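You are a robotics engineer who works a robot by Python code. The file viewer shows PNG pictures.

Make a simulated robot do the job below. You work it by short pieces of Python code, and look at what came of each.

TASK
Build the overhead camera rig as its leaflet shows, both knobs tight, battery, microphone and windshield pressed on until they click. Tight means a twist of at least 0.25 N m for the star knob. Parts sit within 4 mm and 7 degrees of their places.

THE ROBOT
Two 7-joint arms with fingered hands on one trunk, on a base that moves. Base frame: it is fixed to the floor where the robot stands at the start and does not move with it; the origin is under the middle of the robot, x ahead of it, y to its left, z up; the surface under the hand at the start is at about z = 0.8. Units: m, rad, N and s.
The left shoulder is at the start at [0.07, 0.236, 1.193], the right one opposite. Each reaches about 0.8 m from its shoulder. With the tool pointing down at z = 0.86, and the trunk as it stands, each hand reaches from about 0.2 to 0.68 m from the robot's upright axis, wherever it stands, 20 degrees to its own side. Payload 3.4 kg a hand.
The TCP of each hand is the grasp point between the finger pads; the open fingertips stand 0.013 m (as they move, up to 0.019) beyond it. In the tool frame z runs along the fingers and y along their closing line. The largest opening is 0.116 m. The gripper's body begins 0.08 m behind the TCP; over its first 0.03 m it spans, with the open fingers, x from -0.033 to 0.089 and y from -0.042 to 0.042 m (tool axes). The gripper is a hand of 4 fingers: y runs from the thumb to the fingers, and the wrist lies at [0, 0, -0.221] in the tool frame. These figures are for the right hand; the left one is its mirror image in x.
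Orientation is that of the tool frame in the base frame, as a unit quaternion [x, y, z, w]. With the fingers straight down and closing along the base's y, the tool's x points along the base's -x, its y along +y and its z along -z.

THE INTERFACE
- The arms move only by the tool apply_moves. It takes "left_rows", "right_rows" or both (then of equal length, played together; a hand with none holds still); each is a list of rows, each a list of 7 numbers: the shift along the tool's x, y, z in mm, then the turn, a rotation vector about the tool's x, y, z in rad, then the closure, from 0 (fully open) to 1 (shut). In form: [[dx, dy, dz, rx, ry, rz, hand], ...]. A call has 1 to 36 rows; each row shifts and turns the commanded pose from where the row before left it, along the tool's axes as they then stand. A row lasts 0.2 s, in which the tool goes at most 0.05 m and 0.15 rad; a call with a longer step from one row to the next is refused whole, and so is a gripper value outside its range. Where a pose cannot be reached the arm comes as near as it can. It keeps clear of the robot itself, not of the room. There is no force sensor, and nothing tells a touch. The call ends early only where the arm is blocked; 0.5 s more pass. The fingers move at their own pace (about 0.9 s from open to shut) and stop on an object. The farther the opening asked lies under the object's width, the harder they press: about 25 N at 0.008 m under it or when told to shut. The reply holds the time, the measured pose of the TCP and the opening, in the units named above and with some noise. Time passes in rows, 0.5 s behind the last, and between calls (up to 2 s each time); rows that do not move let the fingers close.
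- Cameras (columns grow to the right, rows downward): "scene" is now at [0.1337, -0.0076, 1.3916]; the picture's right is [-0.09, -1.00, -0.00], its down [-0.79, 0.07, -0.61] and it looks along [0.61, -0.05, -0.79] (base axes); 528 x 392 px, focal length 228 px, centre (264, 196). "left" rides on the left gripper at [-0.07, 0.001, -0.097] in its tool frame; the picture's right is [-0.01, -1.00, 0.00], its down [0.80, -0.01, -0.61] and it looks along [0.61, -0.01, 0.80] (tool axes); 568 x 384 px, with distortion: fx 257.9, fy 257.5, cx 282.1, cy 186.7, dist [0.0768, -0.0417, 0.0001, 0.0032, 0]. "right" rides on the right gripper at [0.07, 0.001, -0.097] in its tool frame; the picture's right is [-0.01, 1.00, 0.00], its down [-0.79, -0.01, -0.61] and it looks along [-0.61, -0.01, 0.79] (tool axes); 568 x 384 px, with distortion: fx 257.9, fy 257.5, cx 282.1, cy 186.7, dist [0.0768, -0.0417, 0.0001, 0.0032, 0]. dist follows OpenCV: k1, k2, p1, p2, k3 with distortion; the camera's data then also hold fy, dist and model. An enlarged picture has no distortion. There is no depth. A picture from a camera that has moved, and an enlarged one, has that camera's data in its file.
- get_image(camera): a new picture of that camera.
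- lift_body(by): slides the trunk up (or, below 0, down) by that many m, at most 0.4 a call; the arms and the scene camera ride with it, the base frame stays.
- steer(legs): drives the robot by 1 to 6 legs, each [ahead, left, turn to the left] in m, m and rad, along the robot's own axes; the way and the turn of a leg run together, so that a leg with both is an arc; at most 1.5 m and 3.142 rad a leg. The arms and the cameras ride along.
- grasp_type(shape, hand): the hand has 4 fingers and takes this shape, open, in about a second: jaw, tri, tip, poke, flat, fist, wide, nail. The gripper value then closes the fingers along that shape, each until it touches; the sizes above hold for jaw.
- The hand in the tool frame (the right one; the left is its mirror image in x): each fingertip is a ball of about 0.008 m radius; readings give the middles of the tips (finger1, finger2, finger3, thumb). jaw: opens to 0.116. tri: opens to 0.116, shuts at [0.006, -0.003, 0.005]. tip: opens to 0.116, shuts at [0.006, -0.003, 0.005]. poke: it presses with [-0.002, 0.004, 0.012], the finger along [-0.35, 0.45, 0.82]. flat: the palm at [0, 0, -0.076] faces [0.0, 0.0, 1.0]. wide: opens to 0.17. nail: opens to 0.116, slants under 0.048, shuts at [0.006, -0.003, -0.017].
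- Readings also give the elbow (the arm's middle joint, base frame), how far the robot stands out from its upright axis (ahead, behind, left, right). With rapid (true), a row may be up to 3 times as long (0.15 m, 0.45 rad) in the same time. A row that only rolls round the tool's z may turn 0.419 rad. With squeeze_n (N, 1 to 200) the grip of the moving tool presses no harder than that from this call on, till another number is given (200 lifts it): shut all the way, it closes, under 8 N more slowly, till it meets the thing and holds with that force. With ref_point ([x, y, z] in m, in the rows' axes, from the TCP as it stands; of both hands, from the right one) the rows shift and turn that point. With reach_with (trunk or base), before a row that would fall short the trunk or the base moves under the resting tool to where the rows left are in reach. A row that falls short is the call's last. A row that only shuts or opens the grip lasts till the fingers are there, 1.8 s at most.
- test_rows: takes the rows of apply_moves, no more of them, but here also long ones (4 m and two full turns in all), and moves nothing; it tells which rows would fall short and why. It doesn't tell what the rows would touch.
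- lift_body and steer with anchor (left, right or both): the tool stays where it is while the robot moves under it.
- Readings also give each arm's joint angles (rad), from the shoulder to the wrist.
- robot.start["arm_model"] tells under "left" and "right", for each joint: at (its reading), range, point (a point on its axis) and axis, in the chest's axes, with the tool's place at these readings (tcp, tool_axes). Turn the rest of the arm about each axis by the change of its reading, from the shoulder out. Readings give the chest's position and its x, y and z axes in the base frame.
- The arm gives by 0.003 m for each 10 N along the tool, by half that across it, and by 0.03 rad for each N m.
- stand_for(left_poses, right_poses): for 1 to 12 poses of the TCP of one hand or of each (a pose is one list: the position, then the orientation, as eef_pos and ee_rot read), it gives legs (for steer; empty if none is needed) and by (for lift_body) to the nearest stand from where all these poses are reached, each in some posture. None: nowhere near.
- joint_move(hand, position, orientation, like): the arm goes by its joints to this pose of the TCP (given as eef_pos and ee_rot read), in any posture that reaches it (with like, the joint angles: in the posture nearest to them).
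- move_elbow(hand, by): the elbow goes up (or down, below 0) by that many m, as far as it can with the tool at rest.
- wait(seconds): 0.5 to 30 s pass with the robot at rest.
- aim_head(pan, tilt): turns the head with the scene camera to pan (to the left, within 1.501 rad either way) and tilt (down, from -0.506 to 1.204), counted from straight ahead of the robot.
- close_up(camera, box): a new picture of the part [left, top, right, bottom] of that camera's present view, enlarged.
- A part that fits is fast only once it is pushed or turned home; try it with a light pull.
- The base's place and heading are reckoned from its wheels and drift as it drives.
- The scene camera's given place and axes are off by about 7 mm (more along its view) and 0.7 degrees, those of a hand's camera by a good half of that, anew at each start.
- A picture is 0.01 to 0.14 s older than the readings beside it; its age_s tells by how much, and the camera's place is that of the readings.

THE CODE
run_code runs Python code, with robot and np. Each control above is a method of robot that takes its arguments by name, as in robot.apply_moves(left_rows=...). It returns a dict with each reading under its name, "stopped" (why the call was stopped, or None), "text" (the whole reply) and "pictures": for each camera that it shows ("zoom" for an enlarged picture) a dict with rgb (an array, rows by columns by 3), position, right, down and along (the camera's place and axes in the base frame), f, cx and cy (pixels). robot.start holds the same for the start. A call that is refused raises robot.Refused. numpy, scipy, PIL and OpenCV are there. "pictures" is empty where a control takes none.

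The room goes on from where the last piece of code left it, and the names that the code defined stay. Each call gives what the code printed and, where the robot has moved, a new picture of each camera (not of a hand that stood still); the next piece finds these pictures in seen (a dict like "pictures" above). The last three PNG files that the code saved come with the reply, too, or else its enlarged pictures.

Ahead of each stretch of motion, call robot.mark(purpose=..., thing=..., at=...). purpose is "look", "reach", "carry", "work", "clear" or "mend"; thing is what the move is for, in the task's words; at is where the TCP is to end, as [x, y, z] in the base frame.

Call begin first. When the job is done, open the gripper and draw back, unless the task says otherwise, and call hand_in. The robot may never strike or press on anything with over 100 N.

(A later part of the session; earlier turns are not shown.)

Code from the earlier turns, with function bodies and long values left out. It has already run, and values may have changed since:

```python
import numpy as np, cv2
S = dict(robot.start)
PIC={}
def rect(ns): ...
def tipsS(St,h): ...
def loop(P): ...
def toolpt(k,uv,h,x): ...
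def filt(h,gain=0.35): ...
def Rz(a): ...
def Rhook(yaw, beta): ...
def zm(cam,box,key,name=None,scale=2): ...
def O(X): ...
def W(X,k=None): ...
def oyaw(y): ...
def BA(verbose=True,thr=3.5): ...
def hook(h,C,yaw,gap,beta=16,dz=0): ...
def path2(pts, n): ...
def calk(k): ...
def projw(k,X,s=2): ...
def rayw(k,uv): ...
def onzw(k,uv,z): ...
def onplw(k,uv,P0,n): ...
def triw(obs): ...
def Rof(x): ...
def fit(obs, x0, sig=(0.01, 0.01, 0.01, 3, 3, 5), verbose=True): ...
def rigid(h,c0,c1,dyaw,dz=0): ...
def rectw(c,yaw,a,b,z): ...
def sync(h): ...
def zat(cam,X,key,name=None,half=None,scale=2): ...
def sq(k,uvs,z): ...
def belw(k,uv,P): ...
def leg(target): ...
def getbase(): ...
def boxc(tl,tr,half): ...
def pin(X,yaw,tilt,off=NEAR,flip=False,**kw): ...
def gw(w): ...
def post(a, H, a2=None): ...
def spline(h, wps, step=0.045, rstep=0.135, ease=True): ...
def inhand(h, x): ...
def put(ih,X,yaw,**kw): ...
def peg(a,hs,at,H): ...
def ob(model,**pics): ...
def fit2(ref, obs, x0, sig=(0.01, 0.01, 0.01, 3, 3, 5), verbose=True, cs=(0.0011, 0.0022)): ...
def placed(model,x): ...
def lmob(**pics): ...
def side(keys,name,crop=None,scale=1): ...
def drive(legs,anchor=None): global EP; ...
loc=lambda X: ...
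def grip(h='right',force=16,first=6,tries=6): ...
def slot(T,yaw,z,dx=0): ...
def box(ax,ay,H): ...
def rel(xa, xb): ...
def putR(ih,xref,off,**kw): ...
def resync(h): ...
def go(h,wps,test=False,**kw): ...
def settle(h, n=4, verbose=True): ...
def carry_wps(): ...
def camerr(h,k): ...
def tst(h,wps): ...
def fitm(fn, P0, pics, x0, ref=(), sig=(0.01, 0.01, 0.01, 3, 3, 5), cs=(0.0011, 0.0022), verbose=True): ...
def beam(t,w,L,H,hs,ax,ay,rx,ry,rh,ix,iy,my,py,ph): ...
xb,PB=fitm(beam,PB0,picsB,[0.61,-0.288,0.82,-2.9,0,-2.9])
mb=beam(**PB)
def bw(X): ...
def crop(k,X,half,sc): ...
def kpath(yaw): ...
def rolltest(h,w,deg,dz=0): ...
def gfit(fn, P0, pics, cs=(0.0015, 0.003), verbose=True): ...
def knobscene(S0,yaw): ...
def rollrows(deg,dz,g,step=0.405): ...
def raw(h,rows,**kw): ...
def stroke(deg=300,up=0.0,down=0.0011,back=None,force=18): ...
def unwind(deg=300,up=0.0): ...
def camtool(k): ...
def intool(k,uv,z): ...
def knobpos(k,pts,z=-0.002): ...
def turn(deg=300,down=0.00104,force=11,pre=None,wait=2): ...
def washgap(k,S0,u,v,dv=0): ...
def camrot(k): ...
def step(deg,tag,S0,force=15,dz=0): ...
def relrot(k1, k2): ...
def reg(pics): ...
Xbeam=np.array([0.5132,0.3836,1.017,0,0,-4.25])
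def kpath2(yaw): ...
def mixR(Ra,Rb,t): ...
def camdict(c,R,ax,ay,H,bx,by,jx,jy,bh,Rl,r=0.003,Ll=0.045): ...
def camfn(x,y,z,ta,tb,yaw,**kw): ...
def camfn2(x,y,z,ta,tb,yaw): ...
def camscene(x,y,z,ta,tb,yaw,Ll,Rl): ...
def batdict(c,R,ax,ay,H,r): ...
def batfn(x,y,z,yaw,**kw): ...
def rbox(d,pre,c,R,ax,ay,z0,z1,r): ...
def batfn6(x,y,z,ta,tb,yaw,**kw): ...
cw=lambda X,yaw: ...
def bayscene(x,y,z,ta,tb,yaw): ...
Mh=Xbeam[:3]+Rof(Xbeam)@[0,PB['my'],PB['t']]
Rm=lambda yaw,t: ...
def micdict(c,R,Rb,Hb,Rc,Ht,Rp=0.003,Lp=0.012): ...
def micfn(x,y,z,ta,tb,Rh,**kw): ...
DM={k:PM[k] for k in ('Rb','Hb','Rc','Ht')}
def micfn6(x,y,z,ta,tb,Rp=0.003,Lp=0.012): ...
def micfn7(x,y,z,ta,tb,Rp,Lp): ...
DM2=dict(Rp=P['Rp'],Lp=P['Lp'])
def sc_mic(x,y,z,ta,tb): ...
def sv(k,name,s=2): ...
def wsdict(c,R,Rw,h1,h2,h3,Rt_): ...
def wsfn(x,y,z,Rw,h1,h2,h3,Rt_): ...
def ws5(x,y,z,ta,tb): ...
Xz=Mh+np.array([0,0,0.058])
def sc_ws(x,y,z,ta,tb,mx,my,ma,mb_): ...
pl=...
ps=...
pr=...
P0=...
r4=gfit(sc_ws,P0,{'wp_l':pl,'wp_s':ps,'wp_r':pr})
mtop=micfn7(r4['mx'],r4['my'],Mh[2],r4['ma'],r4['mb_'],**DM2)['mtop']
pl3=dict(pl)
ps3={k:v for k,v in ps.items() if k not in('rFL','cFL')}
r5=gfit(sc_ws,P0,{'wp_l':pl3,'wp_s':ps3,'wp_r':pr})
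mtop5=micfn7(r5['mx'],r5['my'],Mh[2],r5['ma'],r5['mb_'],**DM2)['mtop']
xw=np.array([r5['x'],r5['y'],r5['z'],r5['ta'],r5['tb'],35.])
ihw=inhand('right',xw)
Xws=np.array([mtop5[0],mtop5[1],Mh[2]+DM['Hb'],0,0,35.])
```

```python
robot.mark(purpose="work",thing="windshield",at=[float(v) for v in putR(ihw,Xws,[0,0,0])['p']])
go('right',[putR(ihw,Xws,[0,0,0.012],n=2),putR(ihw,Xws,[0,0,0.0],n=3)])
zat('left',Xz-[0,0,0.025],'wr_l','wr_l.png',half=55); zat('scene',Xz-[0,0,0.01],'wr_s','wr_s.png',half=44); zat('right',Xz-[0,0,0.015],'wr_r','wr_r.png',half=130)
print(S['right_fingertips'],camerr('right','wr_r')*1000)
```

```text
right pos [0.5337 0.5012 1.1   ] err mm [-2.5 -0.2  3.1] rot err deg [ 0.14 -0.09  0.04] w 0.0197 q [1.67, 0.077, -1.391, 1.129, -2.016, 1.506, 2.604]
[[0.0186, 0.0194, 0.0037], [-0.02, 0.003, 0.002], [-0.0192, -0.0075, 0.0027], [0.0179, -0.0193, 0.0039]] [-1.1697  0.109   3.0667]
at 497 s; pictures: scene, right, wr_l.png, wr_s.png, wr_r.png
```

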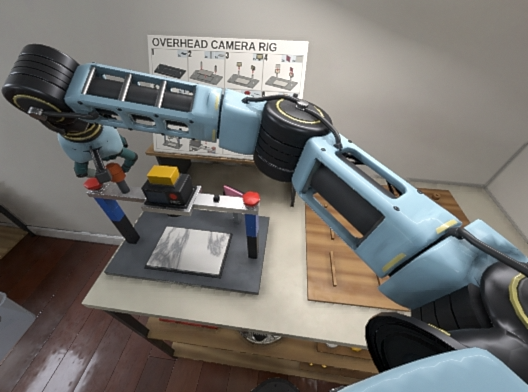

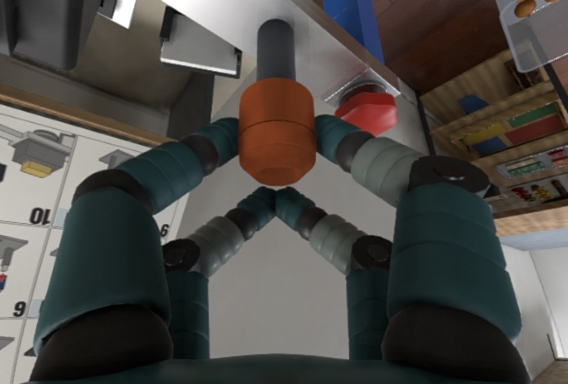

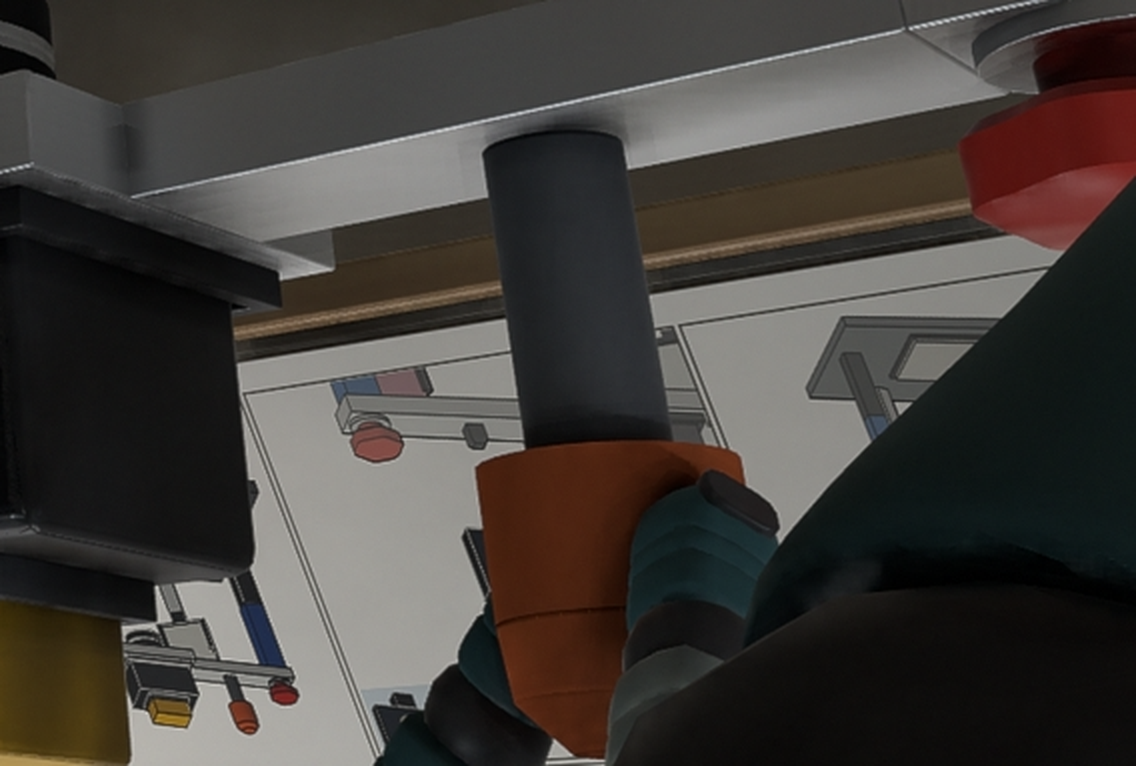

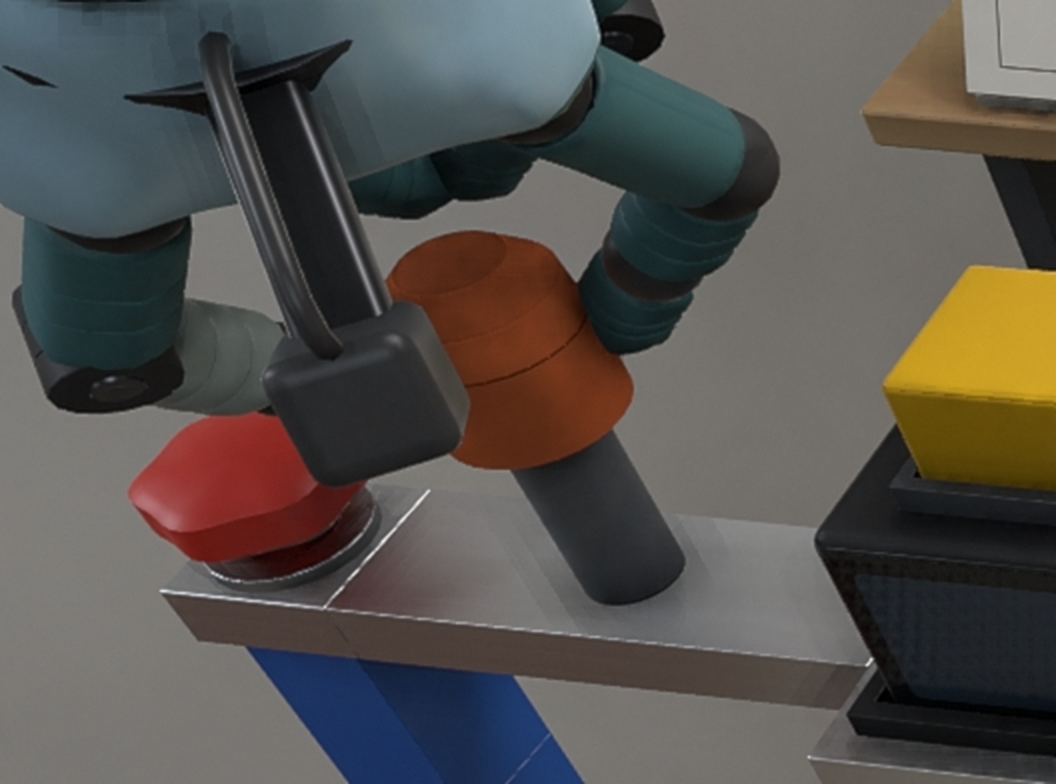

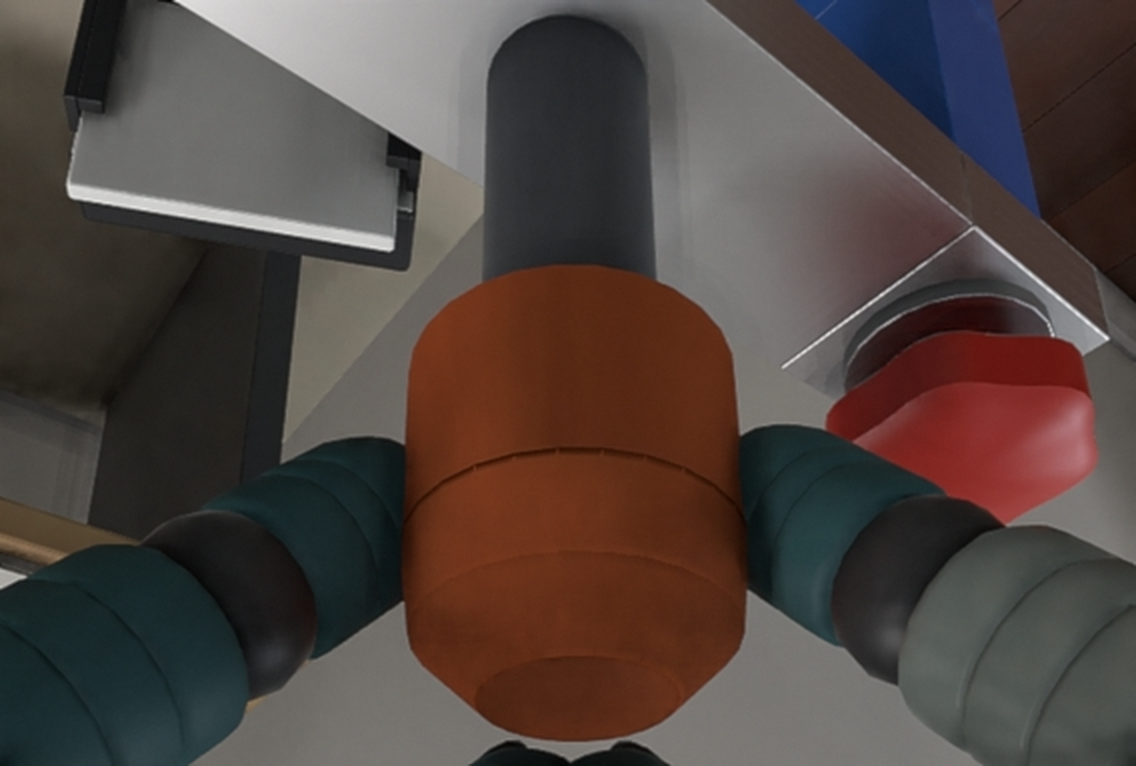

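```python
go('right',[putR(ihw,Xws,[0,0,-0.007],n=4),dict(n=1)])
zat('left',Xz-[0,0,0.025],'wt_l','wt_l.png',half=55); zat('scene',Xz-[0,0,0.01],'wt_s','wt_s.png',half=44); zat('right',Xz-[0,0,0.015],'wt_r','wt_r.png',half=130)
print(S['right_fingertips'],camerr('right','wt_r')*1000)
```

```text
right pos [0.5334 0.5001 1.098 ] err mm [-2.8 -1.3  8.1] rot err deg [ 0.36 -0.02  0.1 ] w 0.02 q [1.663, 0.077, -1.391, 1.129, -2.018, 1.501, 2.606]
[[0.0186, 0.0194, 0.0037], [-0.02, 0.003, 0.002], [-0.0192, -0.0075, 0.0027], [0.0181, -0.0198, 0.0035]] [-2.6697 -1.491   7.9667]
at 498 s; pictures: scene, wt_l.png, wt_s.png, wt_r.png
```

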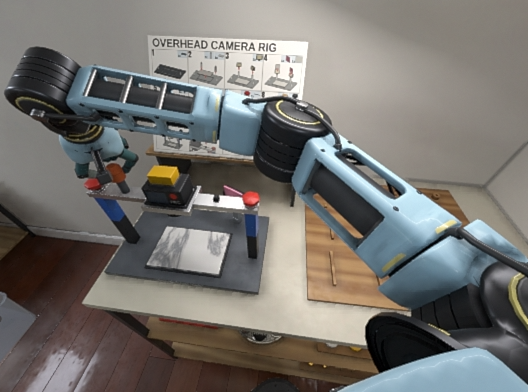

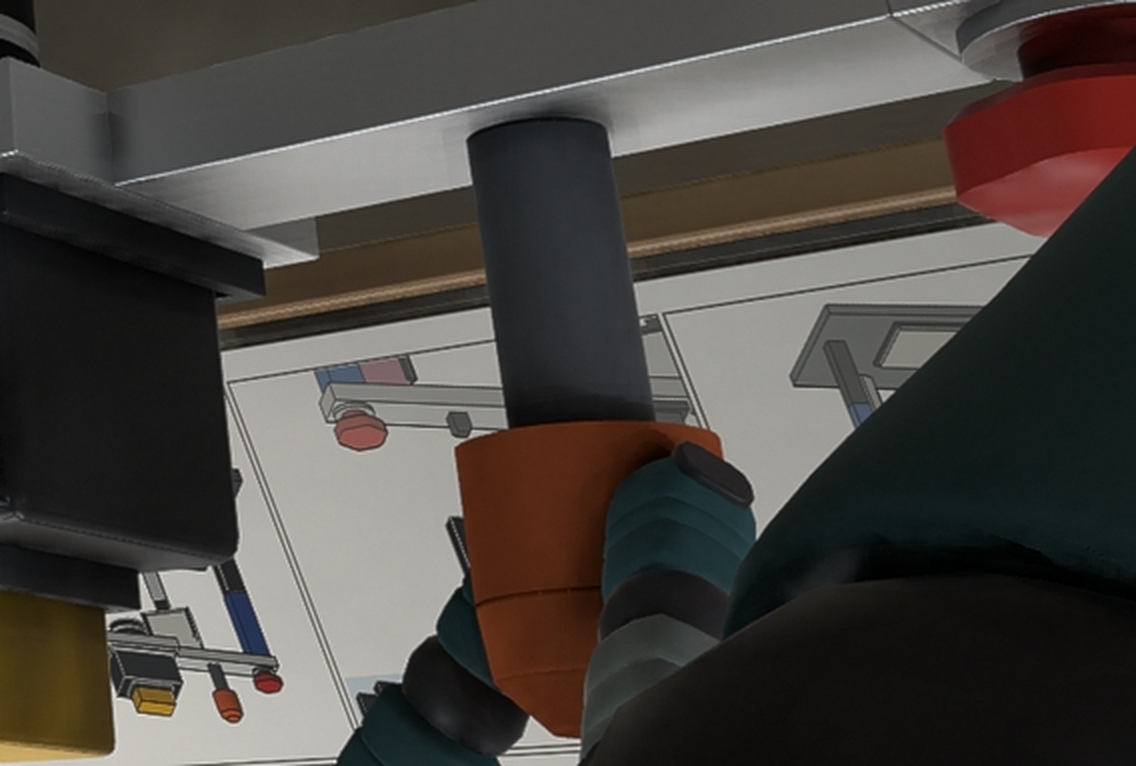

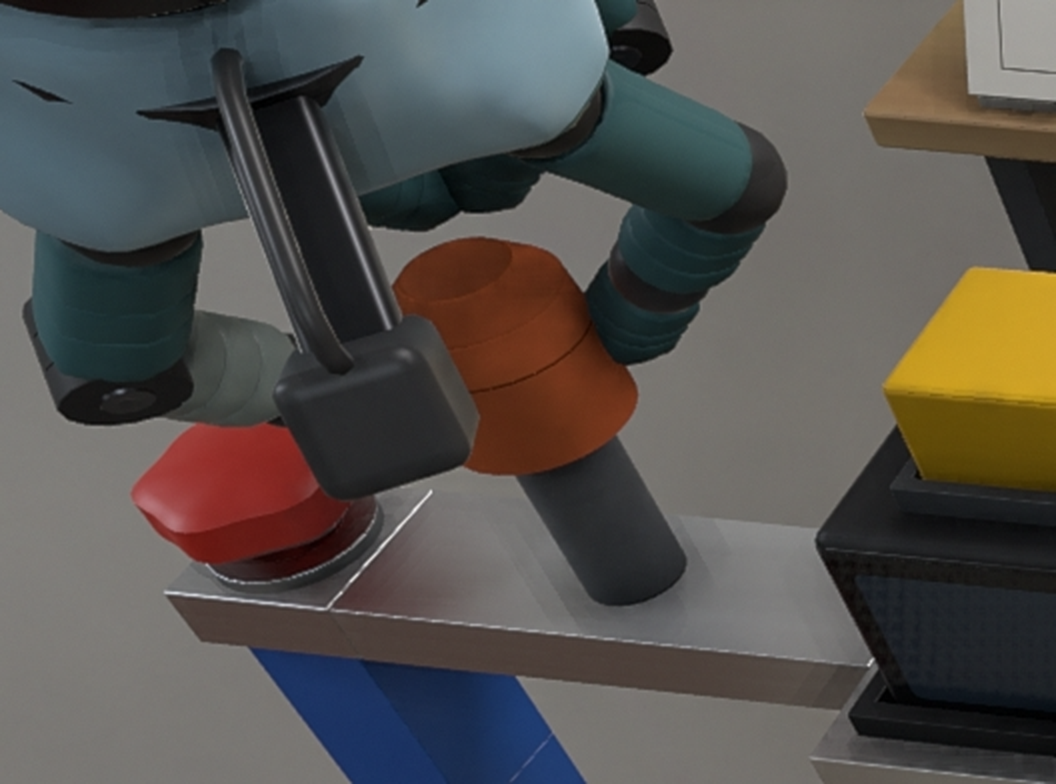

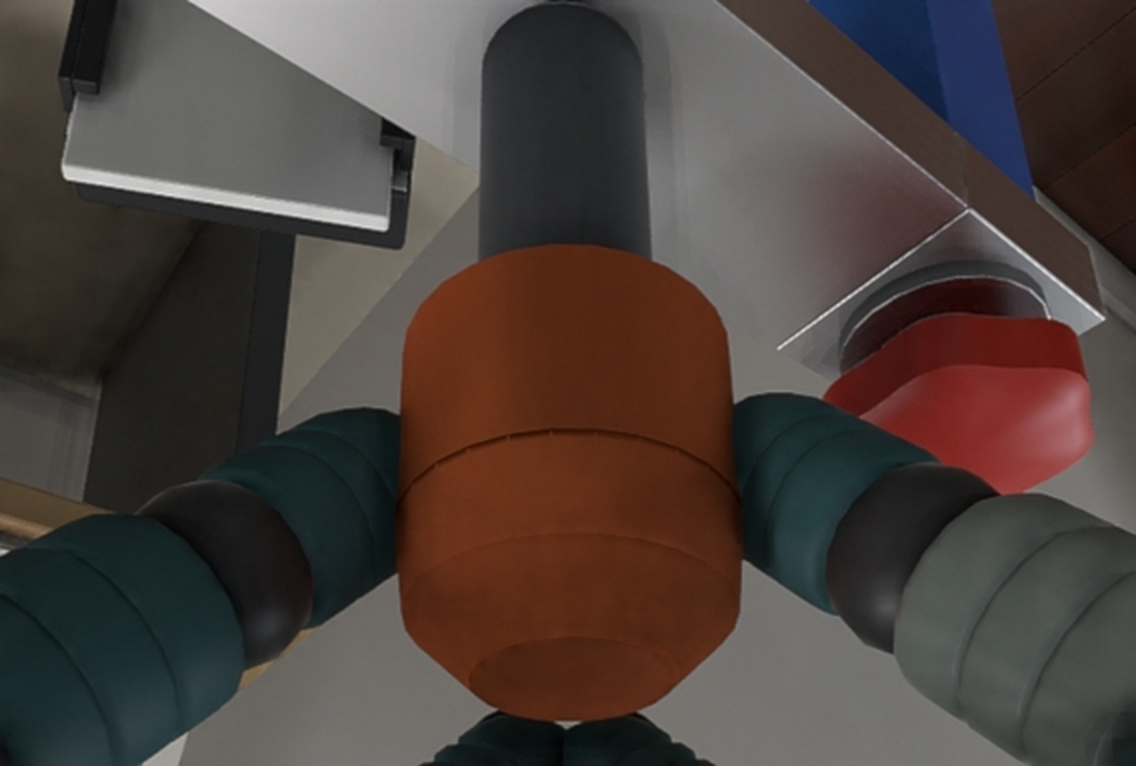

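```python
go('right',[putR(ihw,Xws,[0,0,0.0035],n=3),dict(n=1)])
zat('left',Xz-[0,0,0.025],'wu_l','wu_l.png',half=55); zat('scene',Xz-[0,0,0.01],'wu_s','wu_s.png',half=44)
print(S['right_fingertips'])
```

```text
right pos [0.5341 0.5012 1.1018] err mm [-2.1 -0.2  1.4] rot err deg [ 0.25 -0.05  0.07] w 0.02 q [1.674, 0.077, -1.388, 1.126, -2.014, 1.51, 2.601]
[[0.0186, 0.0194, 0.0037], [-0.02, 0.003, 0.002], [-0.0192, -0.0075, 0.0027], [0.0177, -0.021, 0.0042]]
at 499 s; pictures: scene, right, wu_l.png, wu_s.png
```

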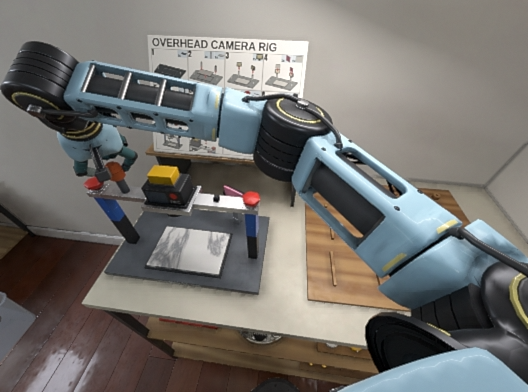

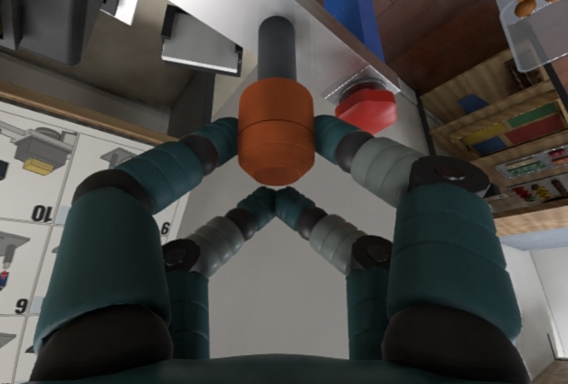

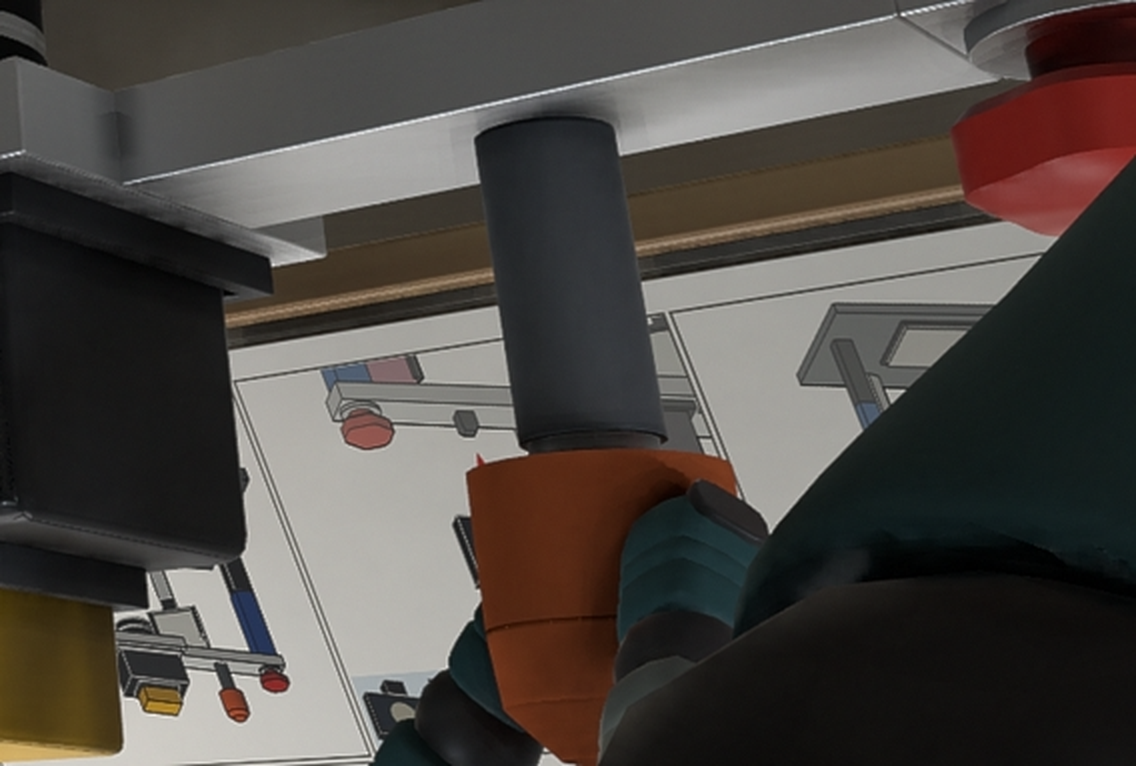

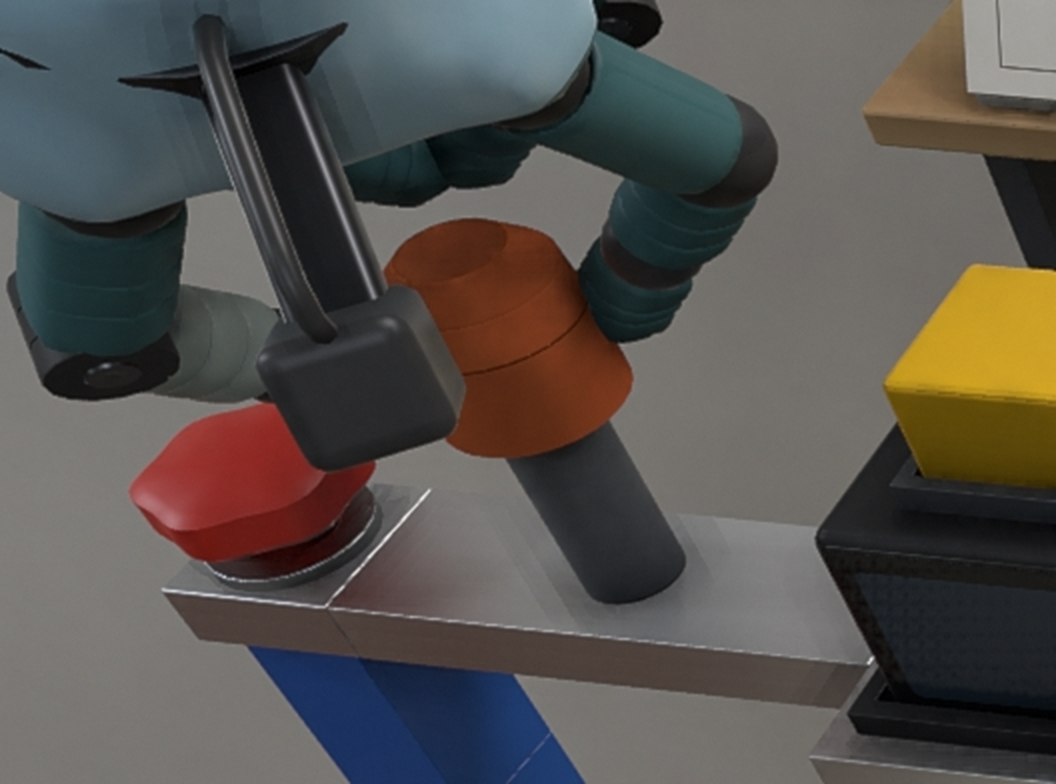

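```python
def nrm(k,u,v):
    p=PIC[k]; return np.array([(u/2-p['cx'])/p['f'],(v/2-p['cy'])/p['f']])
for k,a,b in [('mq_r',(562,247),(560,652)),('mr_r',(553,137),(550,543)),('ms_r',(571,116),(570,512)),('mt_r',(595,110),(592,528))]:
    p=PIC[k]; print(k,round(p['f'],1),round(p['cx'],1),round(p['cy'],1),'mic edge',np.round(nrm(k,*a)*1000,1),'fingers',np.round(nrm(k,*b)*1000,1), np.round(p['position'],4))
for k,a,b in [('wp_r',(573,252),(575,380)),('wq_r',(567,272),(570,440)),('wr_r',(570,265),(575,431)),('wt_r',(565,244),(570,400))]:
    p=PIC[k]; print(k,round(p['f'],1),round(p['cx'],1),round(p['cy'],1),'ws edge',np.round(nrm(k,*a)*1000,1),'fingers',np.round(nrm(k,*b)*1000,1), np.round(p['position'],4))
print(S['right_joint angles'])
```

```text
mq_r 822.9 285.3 554.3 mic edge [  -5.2 -523.5] fingers [  -6.4 -277.4] [0.4342 0.4432 1.123 ]
mr_r 822.1 279.1 500.1 mic edge [  -3.2 -525. ] fingers [  -5.  -278.1] [0.4351 0.4425 1.1096]
ms_r 821.7 288.3 480.1 mic edge [  -3.4 -513.7] fingers [  -4.  -272.7] [0.434  0.4431 1.1069]
mt_r 821.7 297.7 490.8 mic edge [  -0.2 -530.4] fingers [  -2.1 -276. ] [0.4341 0.4449 1.1081]
wp_r 438.5 297.0 309.3 ws edge [ -23.9 -418. ] fingers [ -21.7 -272.1] [0.4438 0.4382 1.1767]
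wq_r 572.5 296.1 376.2 ws edge [ -22.  -419.6] fingers [ -19.4 -272.8] [0.445  0.4395 1.1653]
wr_r 572.5 298.2 371.8 ws edge [ -23.1 -418. ] fingers [ -18.7 -273. ] [0.4448 0.44   1.1488]
wt_r 572.3 296.1 355.5 ws edge [ -23.8 -408. ] fingers [ -19.4 -271.7] [0.4433 0.4384 1.1467]
[1.674, 0.077, -1.388, 1.126, -2.014, 1.51, 2.601]
at 499 s; pictures: none, as the robot has not moved
```

```python
robot.mark(purpose="mend",thing="windshield",at=[float(v) for v in putR(ihw,Xws,[0,0,0.0])['p']])
go('right',[putR(ihw,Xws,[0,0,0.0195],n=3)])
zat('left',Xz-[0,0,0.025],'wv_l','wv_l.png',half=55); zat('scene',Xz-[0,0,0.01],'wv_s','wv_s.png',half=44); zat('right',Xz,'wv_r','wv_r.png',half=130)
```

```text
right pos [0.5357 0.5018 1.1178] err mm [-0.5  0.4  1.4] rot err deg [0.11 0.02 0.05] w 0.02 q [1.702, 0.061, -1.372, 1.098, -1.997, 1.531, 2.581]
at 500 s; pictures: scene, right, wv_l.png, wv_s.png, wv_r.png
```

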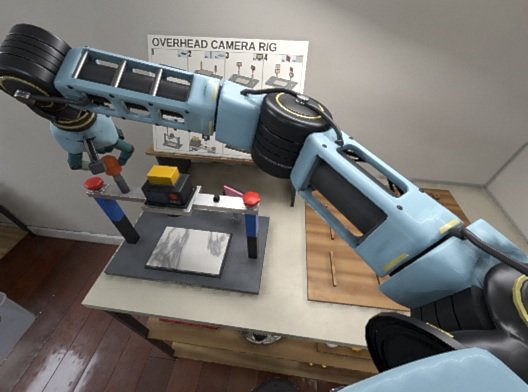

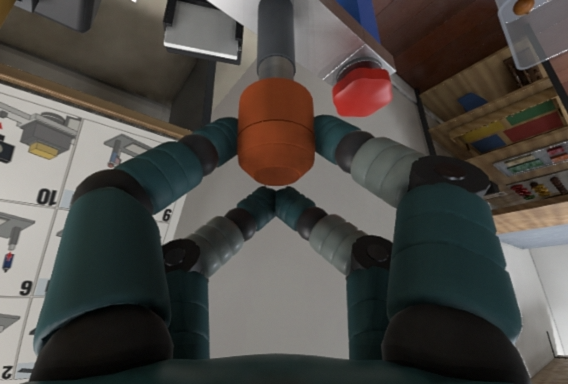

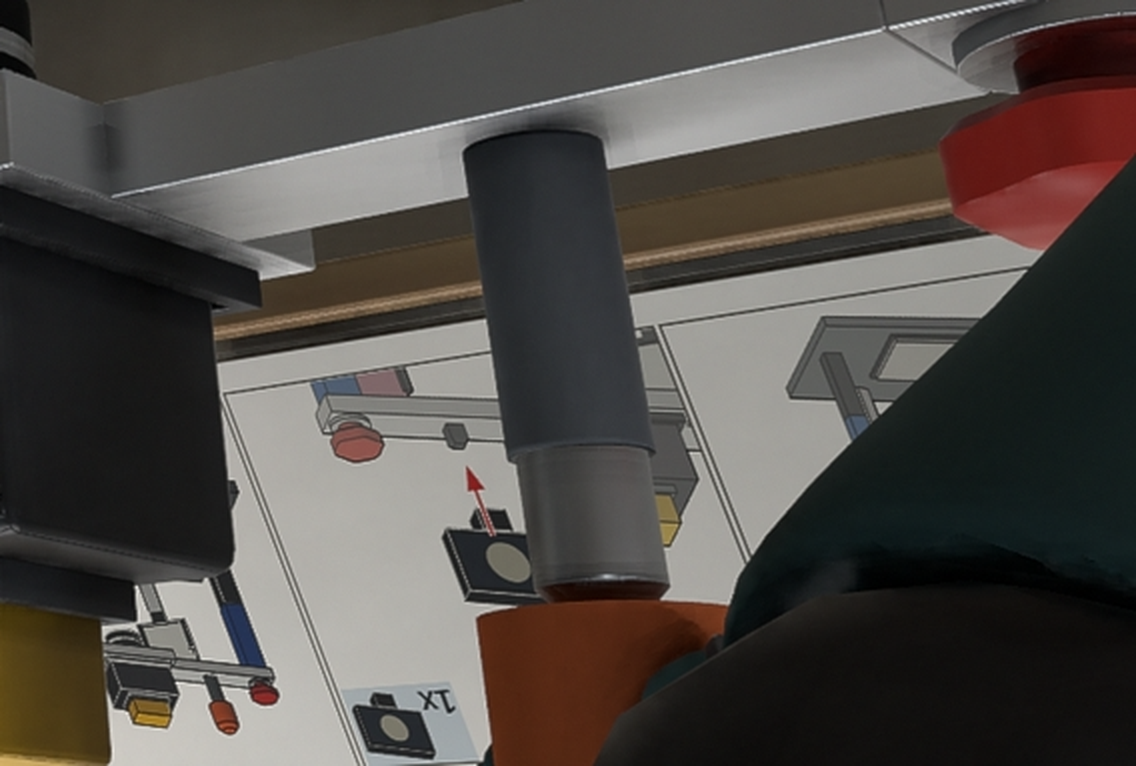

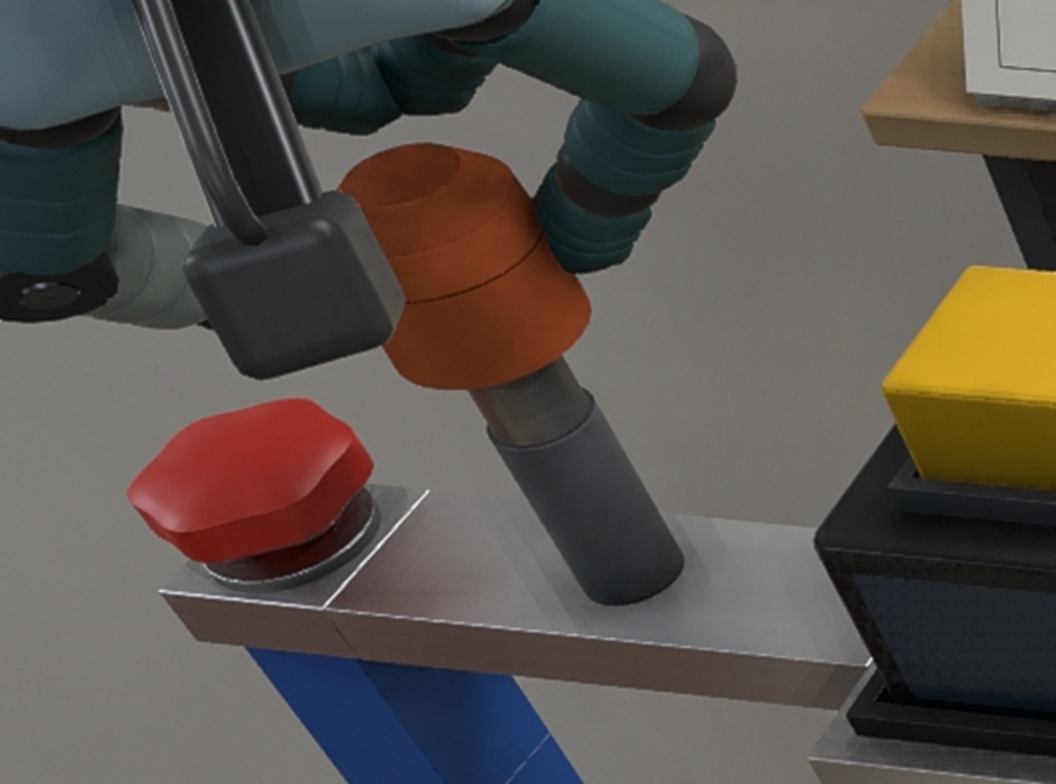

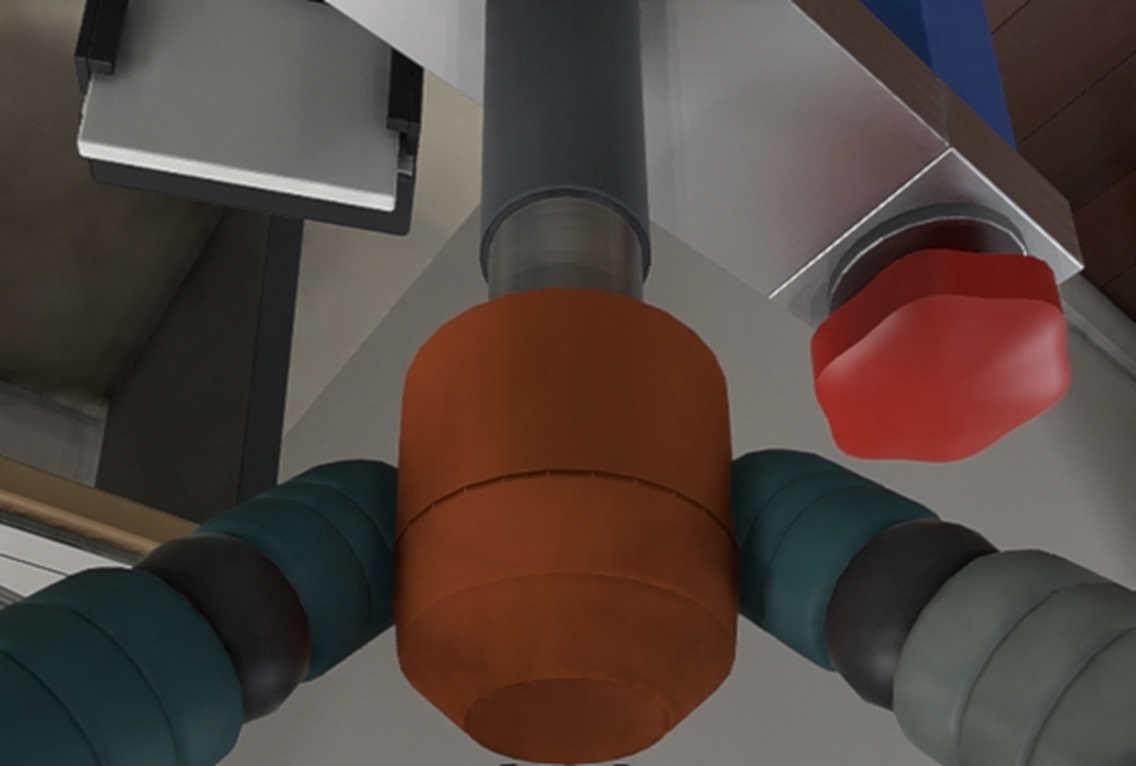

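```python
robot.mark(purpose="work",thing="windshield",at=[float(v) for v in putR(ihw,Xws,[0,0,0.0])['p']])
go('right',[putR(ihw,Xws,[0,0,0.012],n=2),putR(ihw,Xws,[0,0,0.001],n=2),putR(ihw,Xws,[0.001,0,-0.009],n=4),dict(n=2)])
zat('left',Xz-[0,0,0.025],'ww_l','ww_l.png',half=55); zat('right',Xz-[0,0,0.015],'ww_r','ww_r.png',half=130)
go('right',[putR(ihw,Xws,[0,0,-0.0005],n=4)])
zat('left',Xz-[0,0,0.025],'wx_l','wx_l.png',half=55); zat('right',Xz-[0,0,0.015],'wx_r',None,half=130)
```

```text
right pos [0.5332 0.5016 1.0976] err mm [-3.8 -0.3  9.7] rot err deg [0.05 0.   0.27] w 0.0204 q [1.663, 0.072, -1.391, 1.115, -2.018, 1.499, 2.597]
right pos [0.5347 0.5014 1.0986] err mm [-1.5  0.   2.2] rot err deg [-0.06  0.08  0.14] w 0.0198 q [1.669, 0.075, -1.391, 1.126, -2.016, 1.506, 2.601]
at 504 s; pictures: scene, right, ww_l.png, ww_r.png, wx_l.png
```

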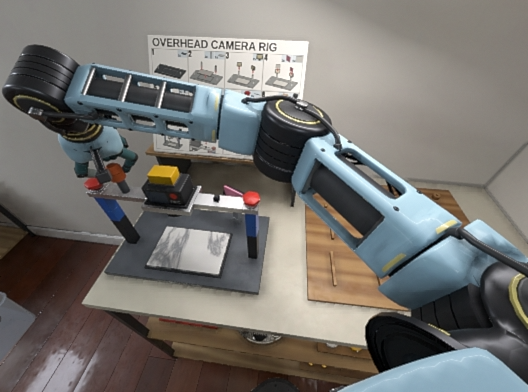

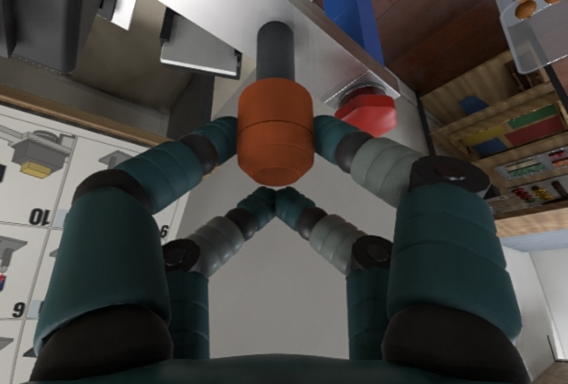

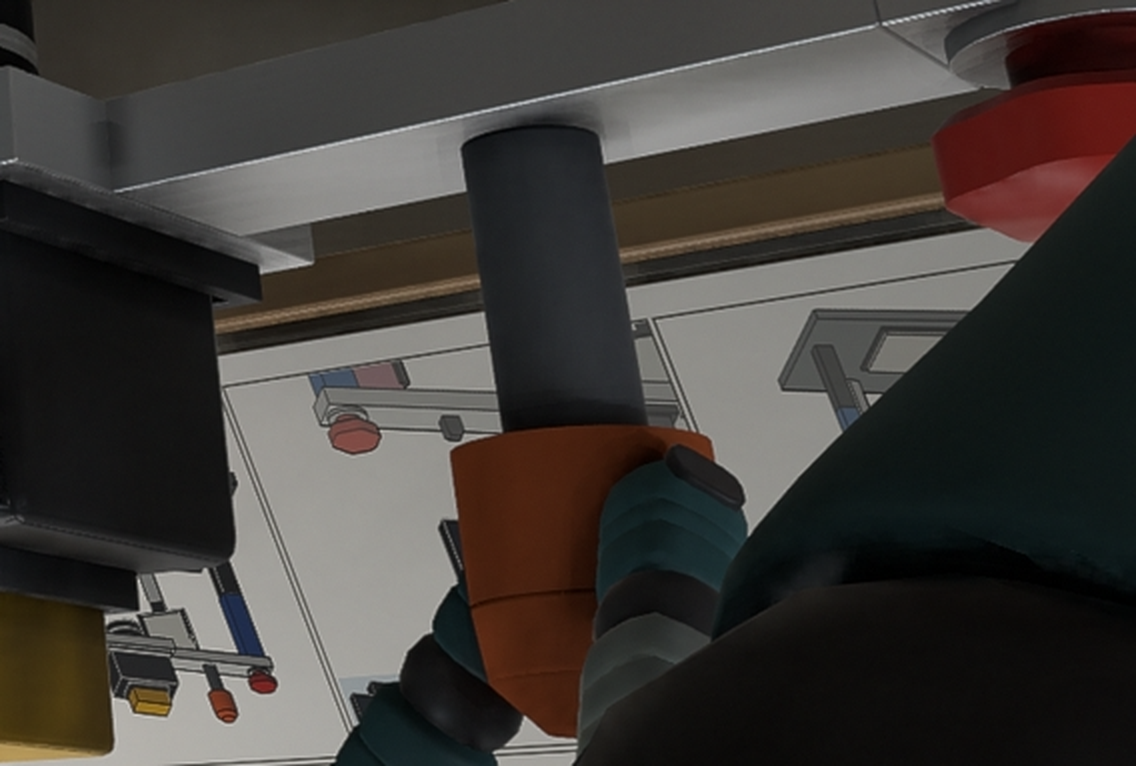

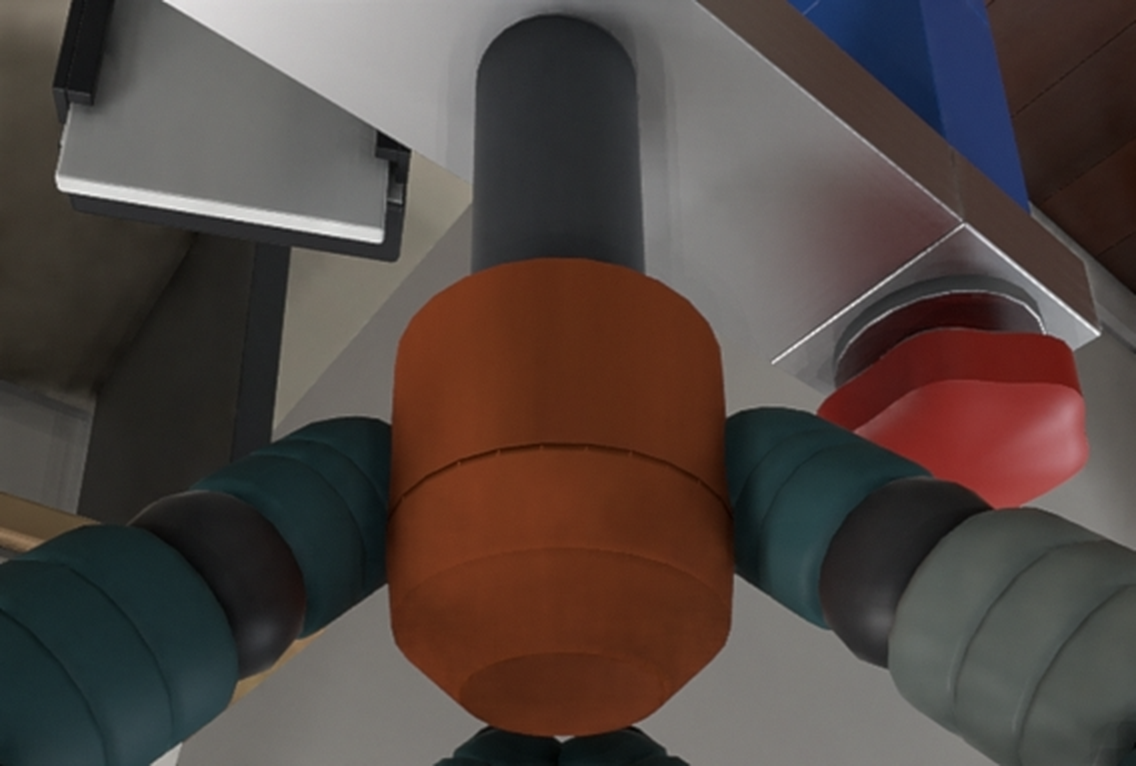

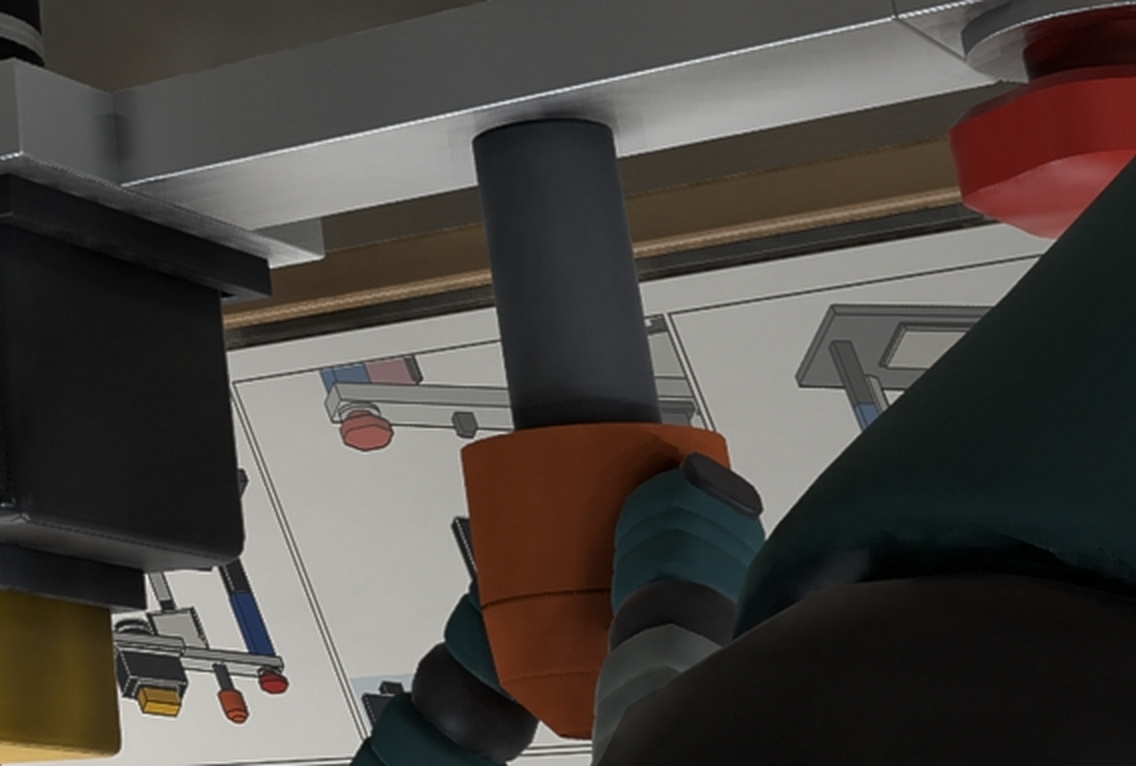

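```python
go('right',[putR(ihw,Xws,[0,0,0.0012],n=2),dict(n=1)])
zat('left',Xz-[0,0,0.025],'wy_l','wy_l.png',half=55); zat('right',Xz-[0,0,0.015],'wy_r','wy_r.png',half=130)
```

```text
right pos [0.5347 0.5014 1.0988] err mm [-1.5  0.   0.7] rot err deg [-0.06  0.08  0.14] w 0.0198 q [1.669, 0.075, -1.391, 1.129, -2.018, 1.508, 2.604]
at 506 s; pictures: scene, wy_l.png, wy_r.png
```

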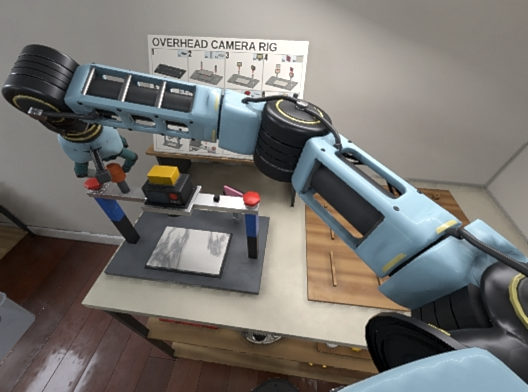

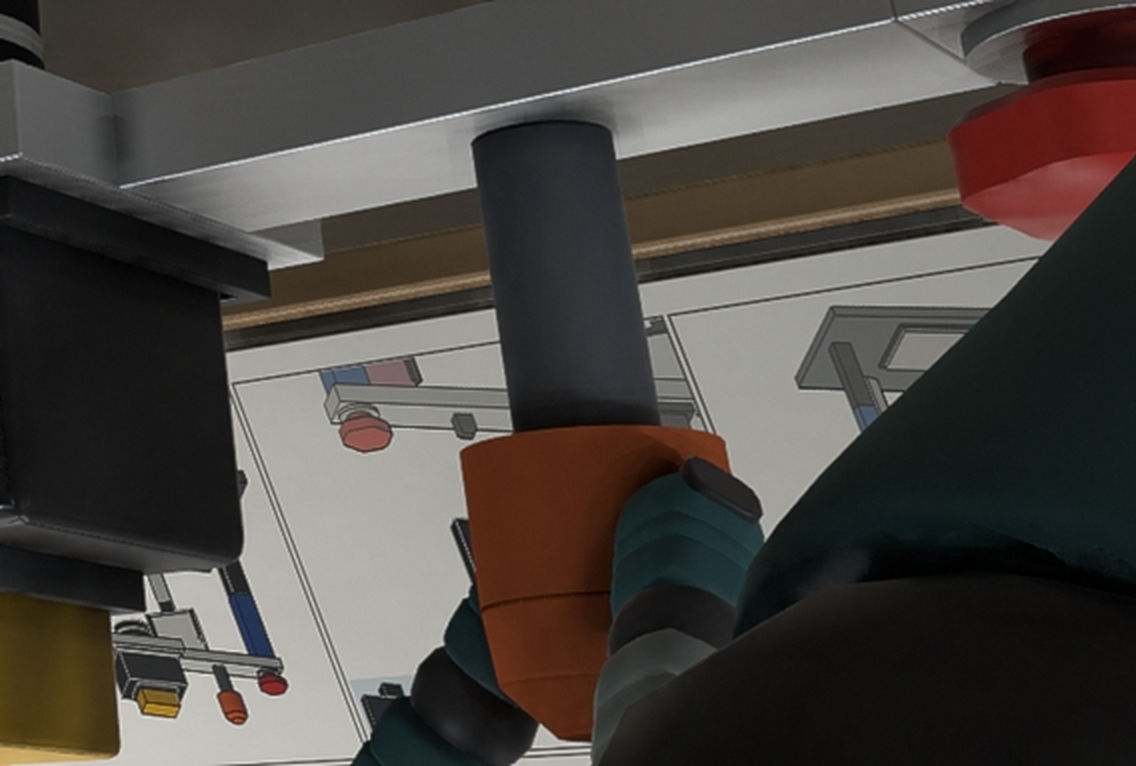

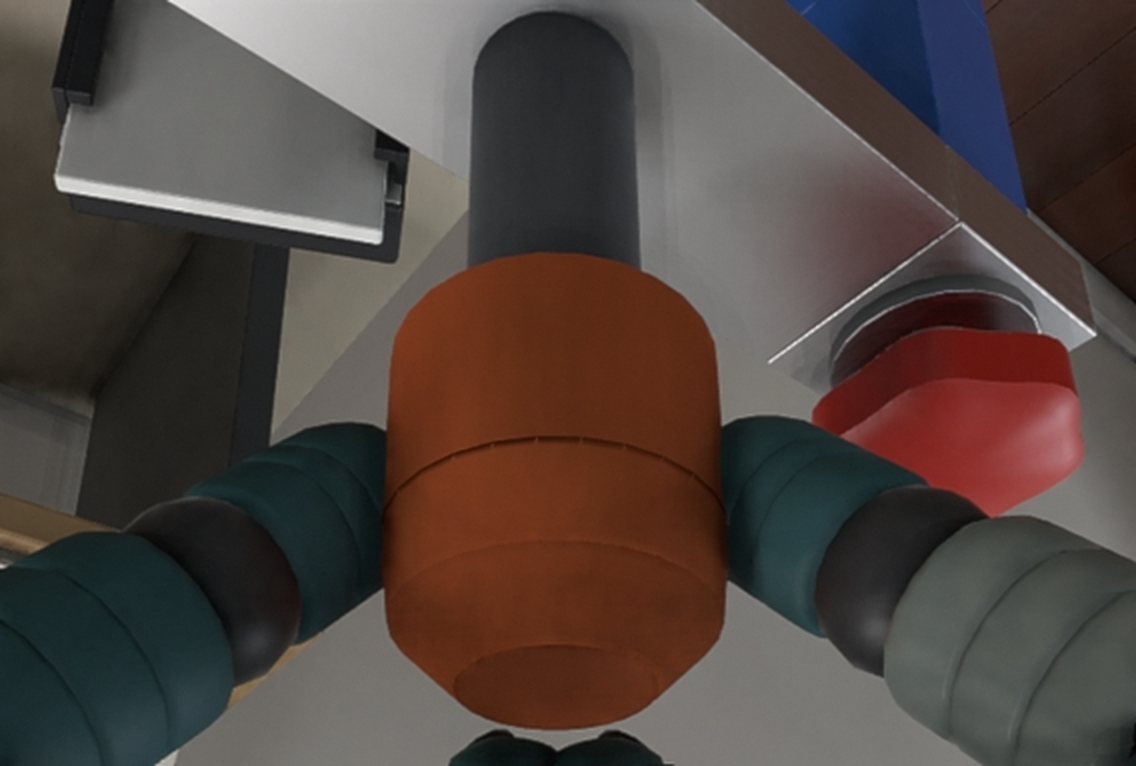

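```python
def mondict(c,R,w,t,z0,z1,f,zf,dx):
    d={}
    for nx,sx in (('F',-1),('B',1)):
        for ny,sy in (('L',1),('R',-1)):
            d['mt'+nx+ny]=c+R@np.array([dx+sx*t/2,sy*w/2,z1]); d['mb'+nx+ny]=c+R@np.array([dx+sx*t/2,sy*w/2,z0])
            d['fb'+nx+ny]=c+R@np.array([sx*f/2,sy*f/2,0]); d['ft'+nx+ny]=c+R@np.array([sx*f/2,sy*f/2,zf])
    return d
def monfn(x,y,z,yaw,w,t,z0,z1,f,zf,dx): return mondict(np.array([x,y,z]),Rz(yaw),w,t,z0,z1,f,zf,dx)
ps={'mtBL':(433,296),'mtBR':(710,317),'mtFR':(728,355),'mtFL':(445,337),'mbFL':(380,448),'mbFR':(651,470),'mbBL':(367,412),'fbFL':(457,502),'fbFR':(531,507),'ftFL':(477,460),'ftFR':(553,466)}
p7={'mtFR':(170,245),'mtFL':(449,235),'mtBR':(182,285),'mtBL':(445,276),'mbFR':(197,137),'mbFL':(446,128),'fbFR':(290,92),'fbFL':(359,90),'ftFR':(286,123),'ftFL':(357,121)}
Pm=dict(x=(0.695,0.01),y=(-0.247,0.01),z=(0.810,0.0007),yaw=(-3,3),w=(0.074,0.01),t=(0.016,0.01),z0=(0.016,0.01),z1=(0.062,0.01),f=(0.02,0.005),zf=(0.014,0.005),dx=(0,0.0015))
rm=gfit(monfn,Pm,{'mo_s':ps,'r7':p7})
print(placed(mb,Xbeam)['peg'],PB)
```

```text
{'x': (693.6, 1.9), 'y': (-245.7, 1.6), 'z': (810.3, 0.7), 'yaw': (-2.69, 0.27), 'w': (72.8, 0.3), 't': (14.2, 0.3), 'z0': (16.7, 0.5), 'z1': (62.9, 0.4), 'f': (20.4, 0.3), 'zf': (16.2, 0.4), 'dx': (-0.8, 0.4)}
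  rms 1.6 big [(('r7', 'mtFL'), [-6.0, 0.0])]
(np.float64(0.505581800684969), np.float64(0.2810847462550117), np.float64(1.0424727181596531)) {'t': np.float64(0.013709909927883426), 'w': np.float64(0.016551012920630027), 'L': np.float64(0.1968625392197961), 'H': np.float64(0.18021094732291482), 'hs': np.float64(0.009941957770965217), 'ax': np.float64(0.03978419075180351), 'ay': np.float64(0.05372647862629259), 'rx': np.float64(0.033666820039898106), 'ry': np.float64(0.04705090723664382), 'rh': np.float64(0.0066185605137955485), 'ix': np.float64(0.030112068483210023), 'iy': np.float64(0.043568894297560876), 'my': np.float64(0.11008246067969764), 'py': np.float64(0.1027979290219549), 'ph': np.float64(0.011762808231769733)}
at 506 s; pictures: none, as the robot has not moved
```

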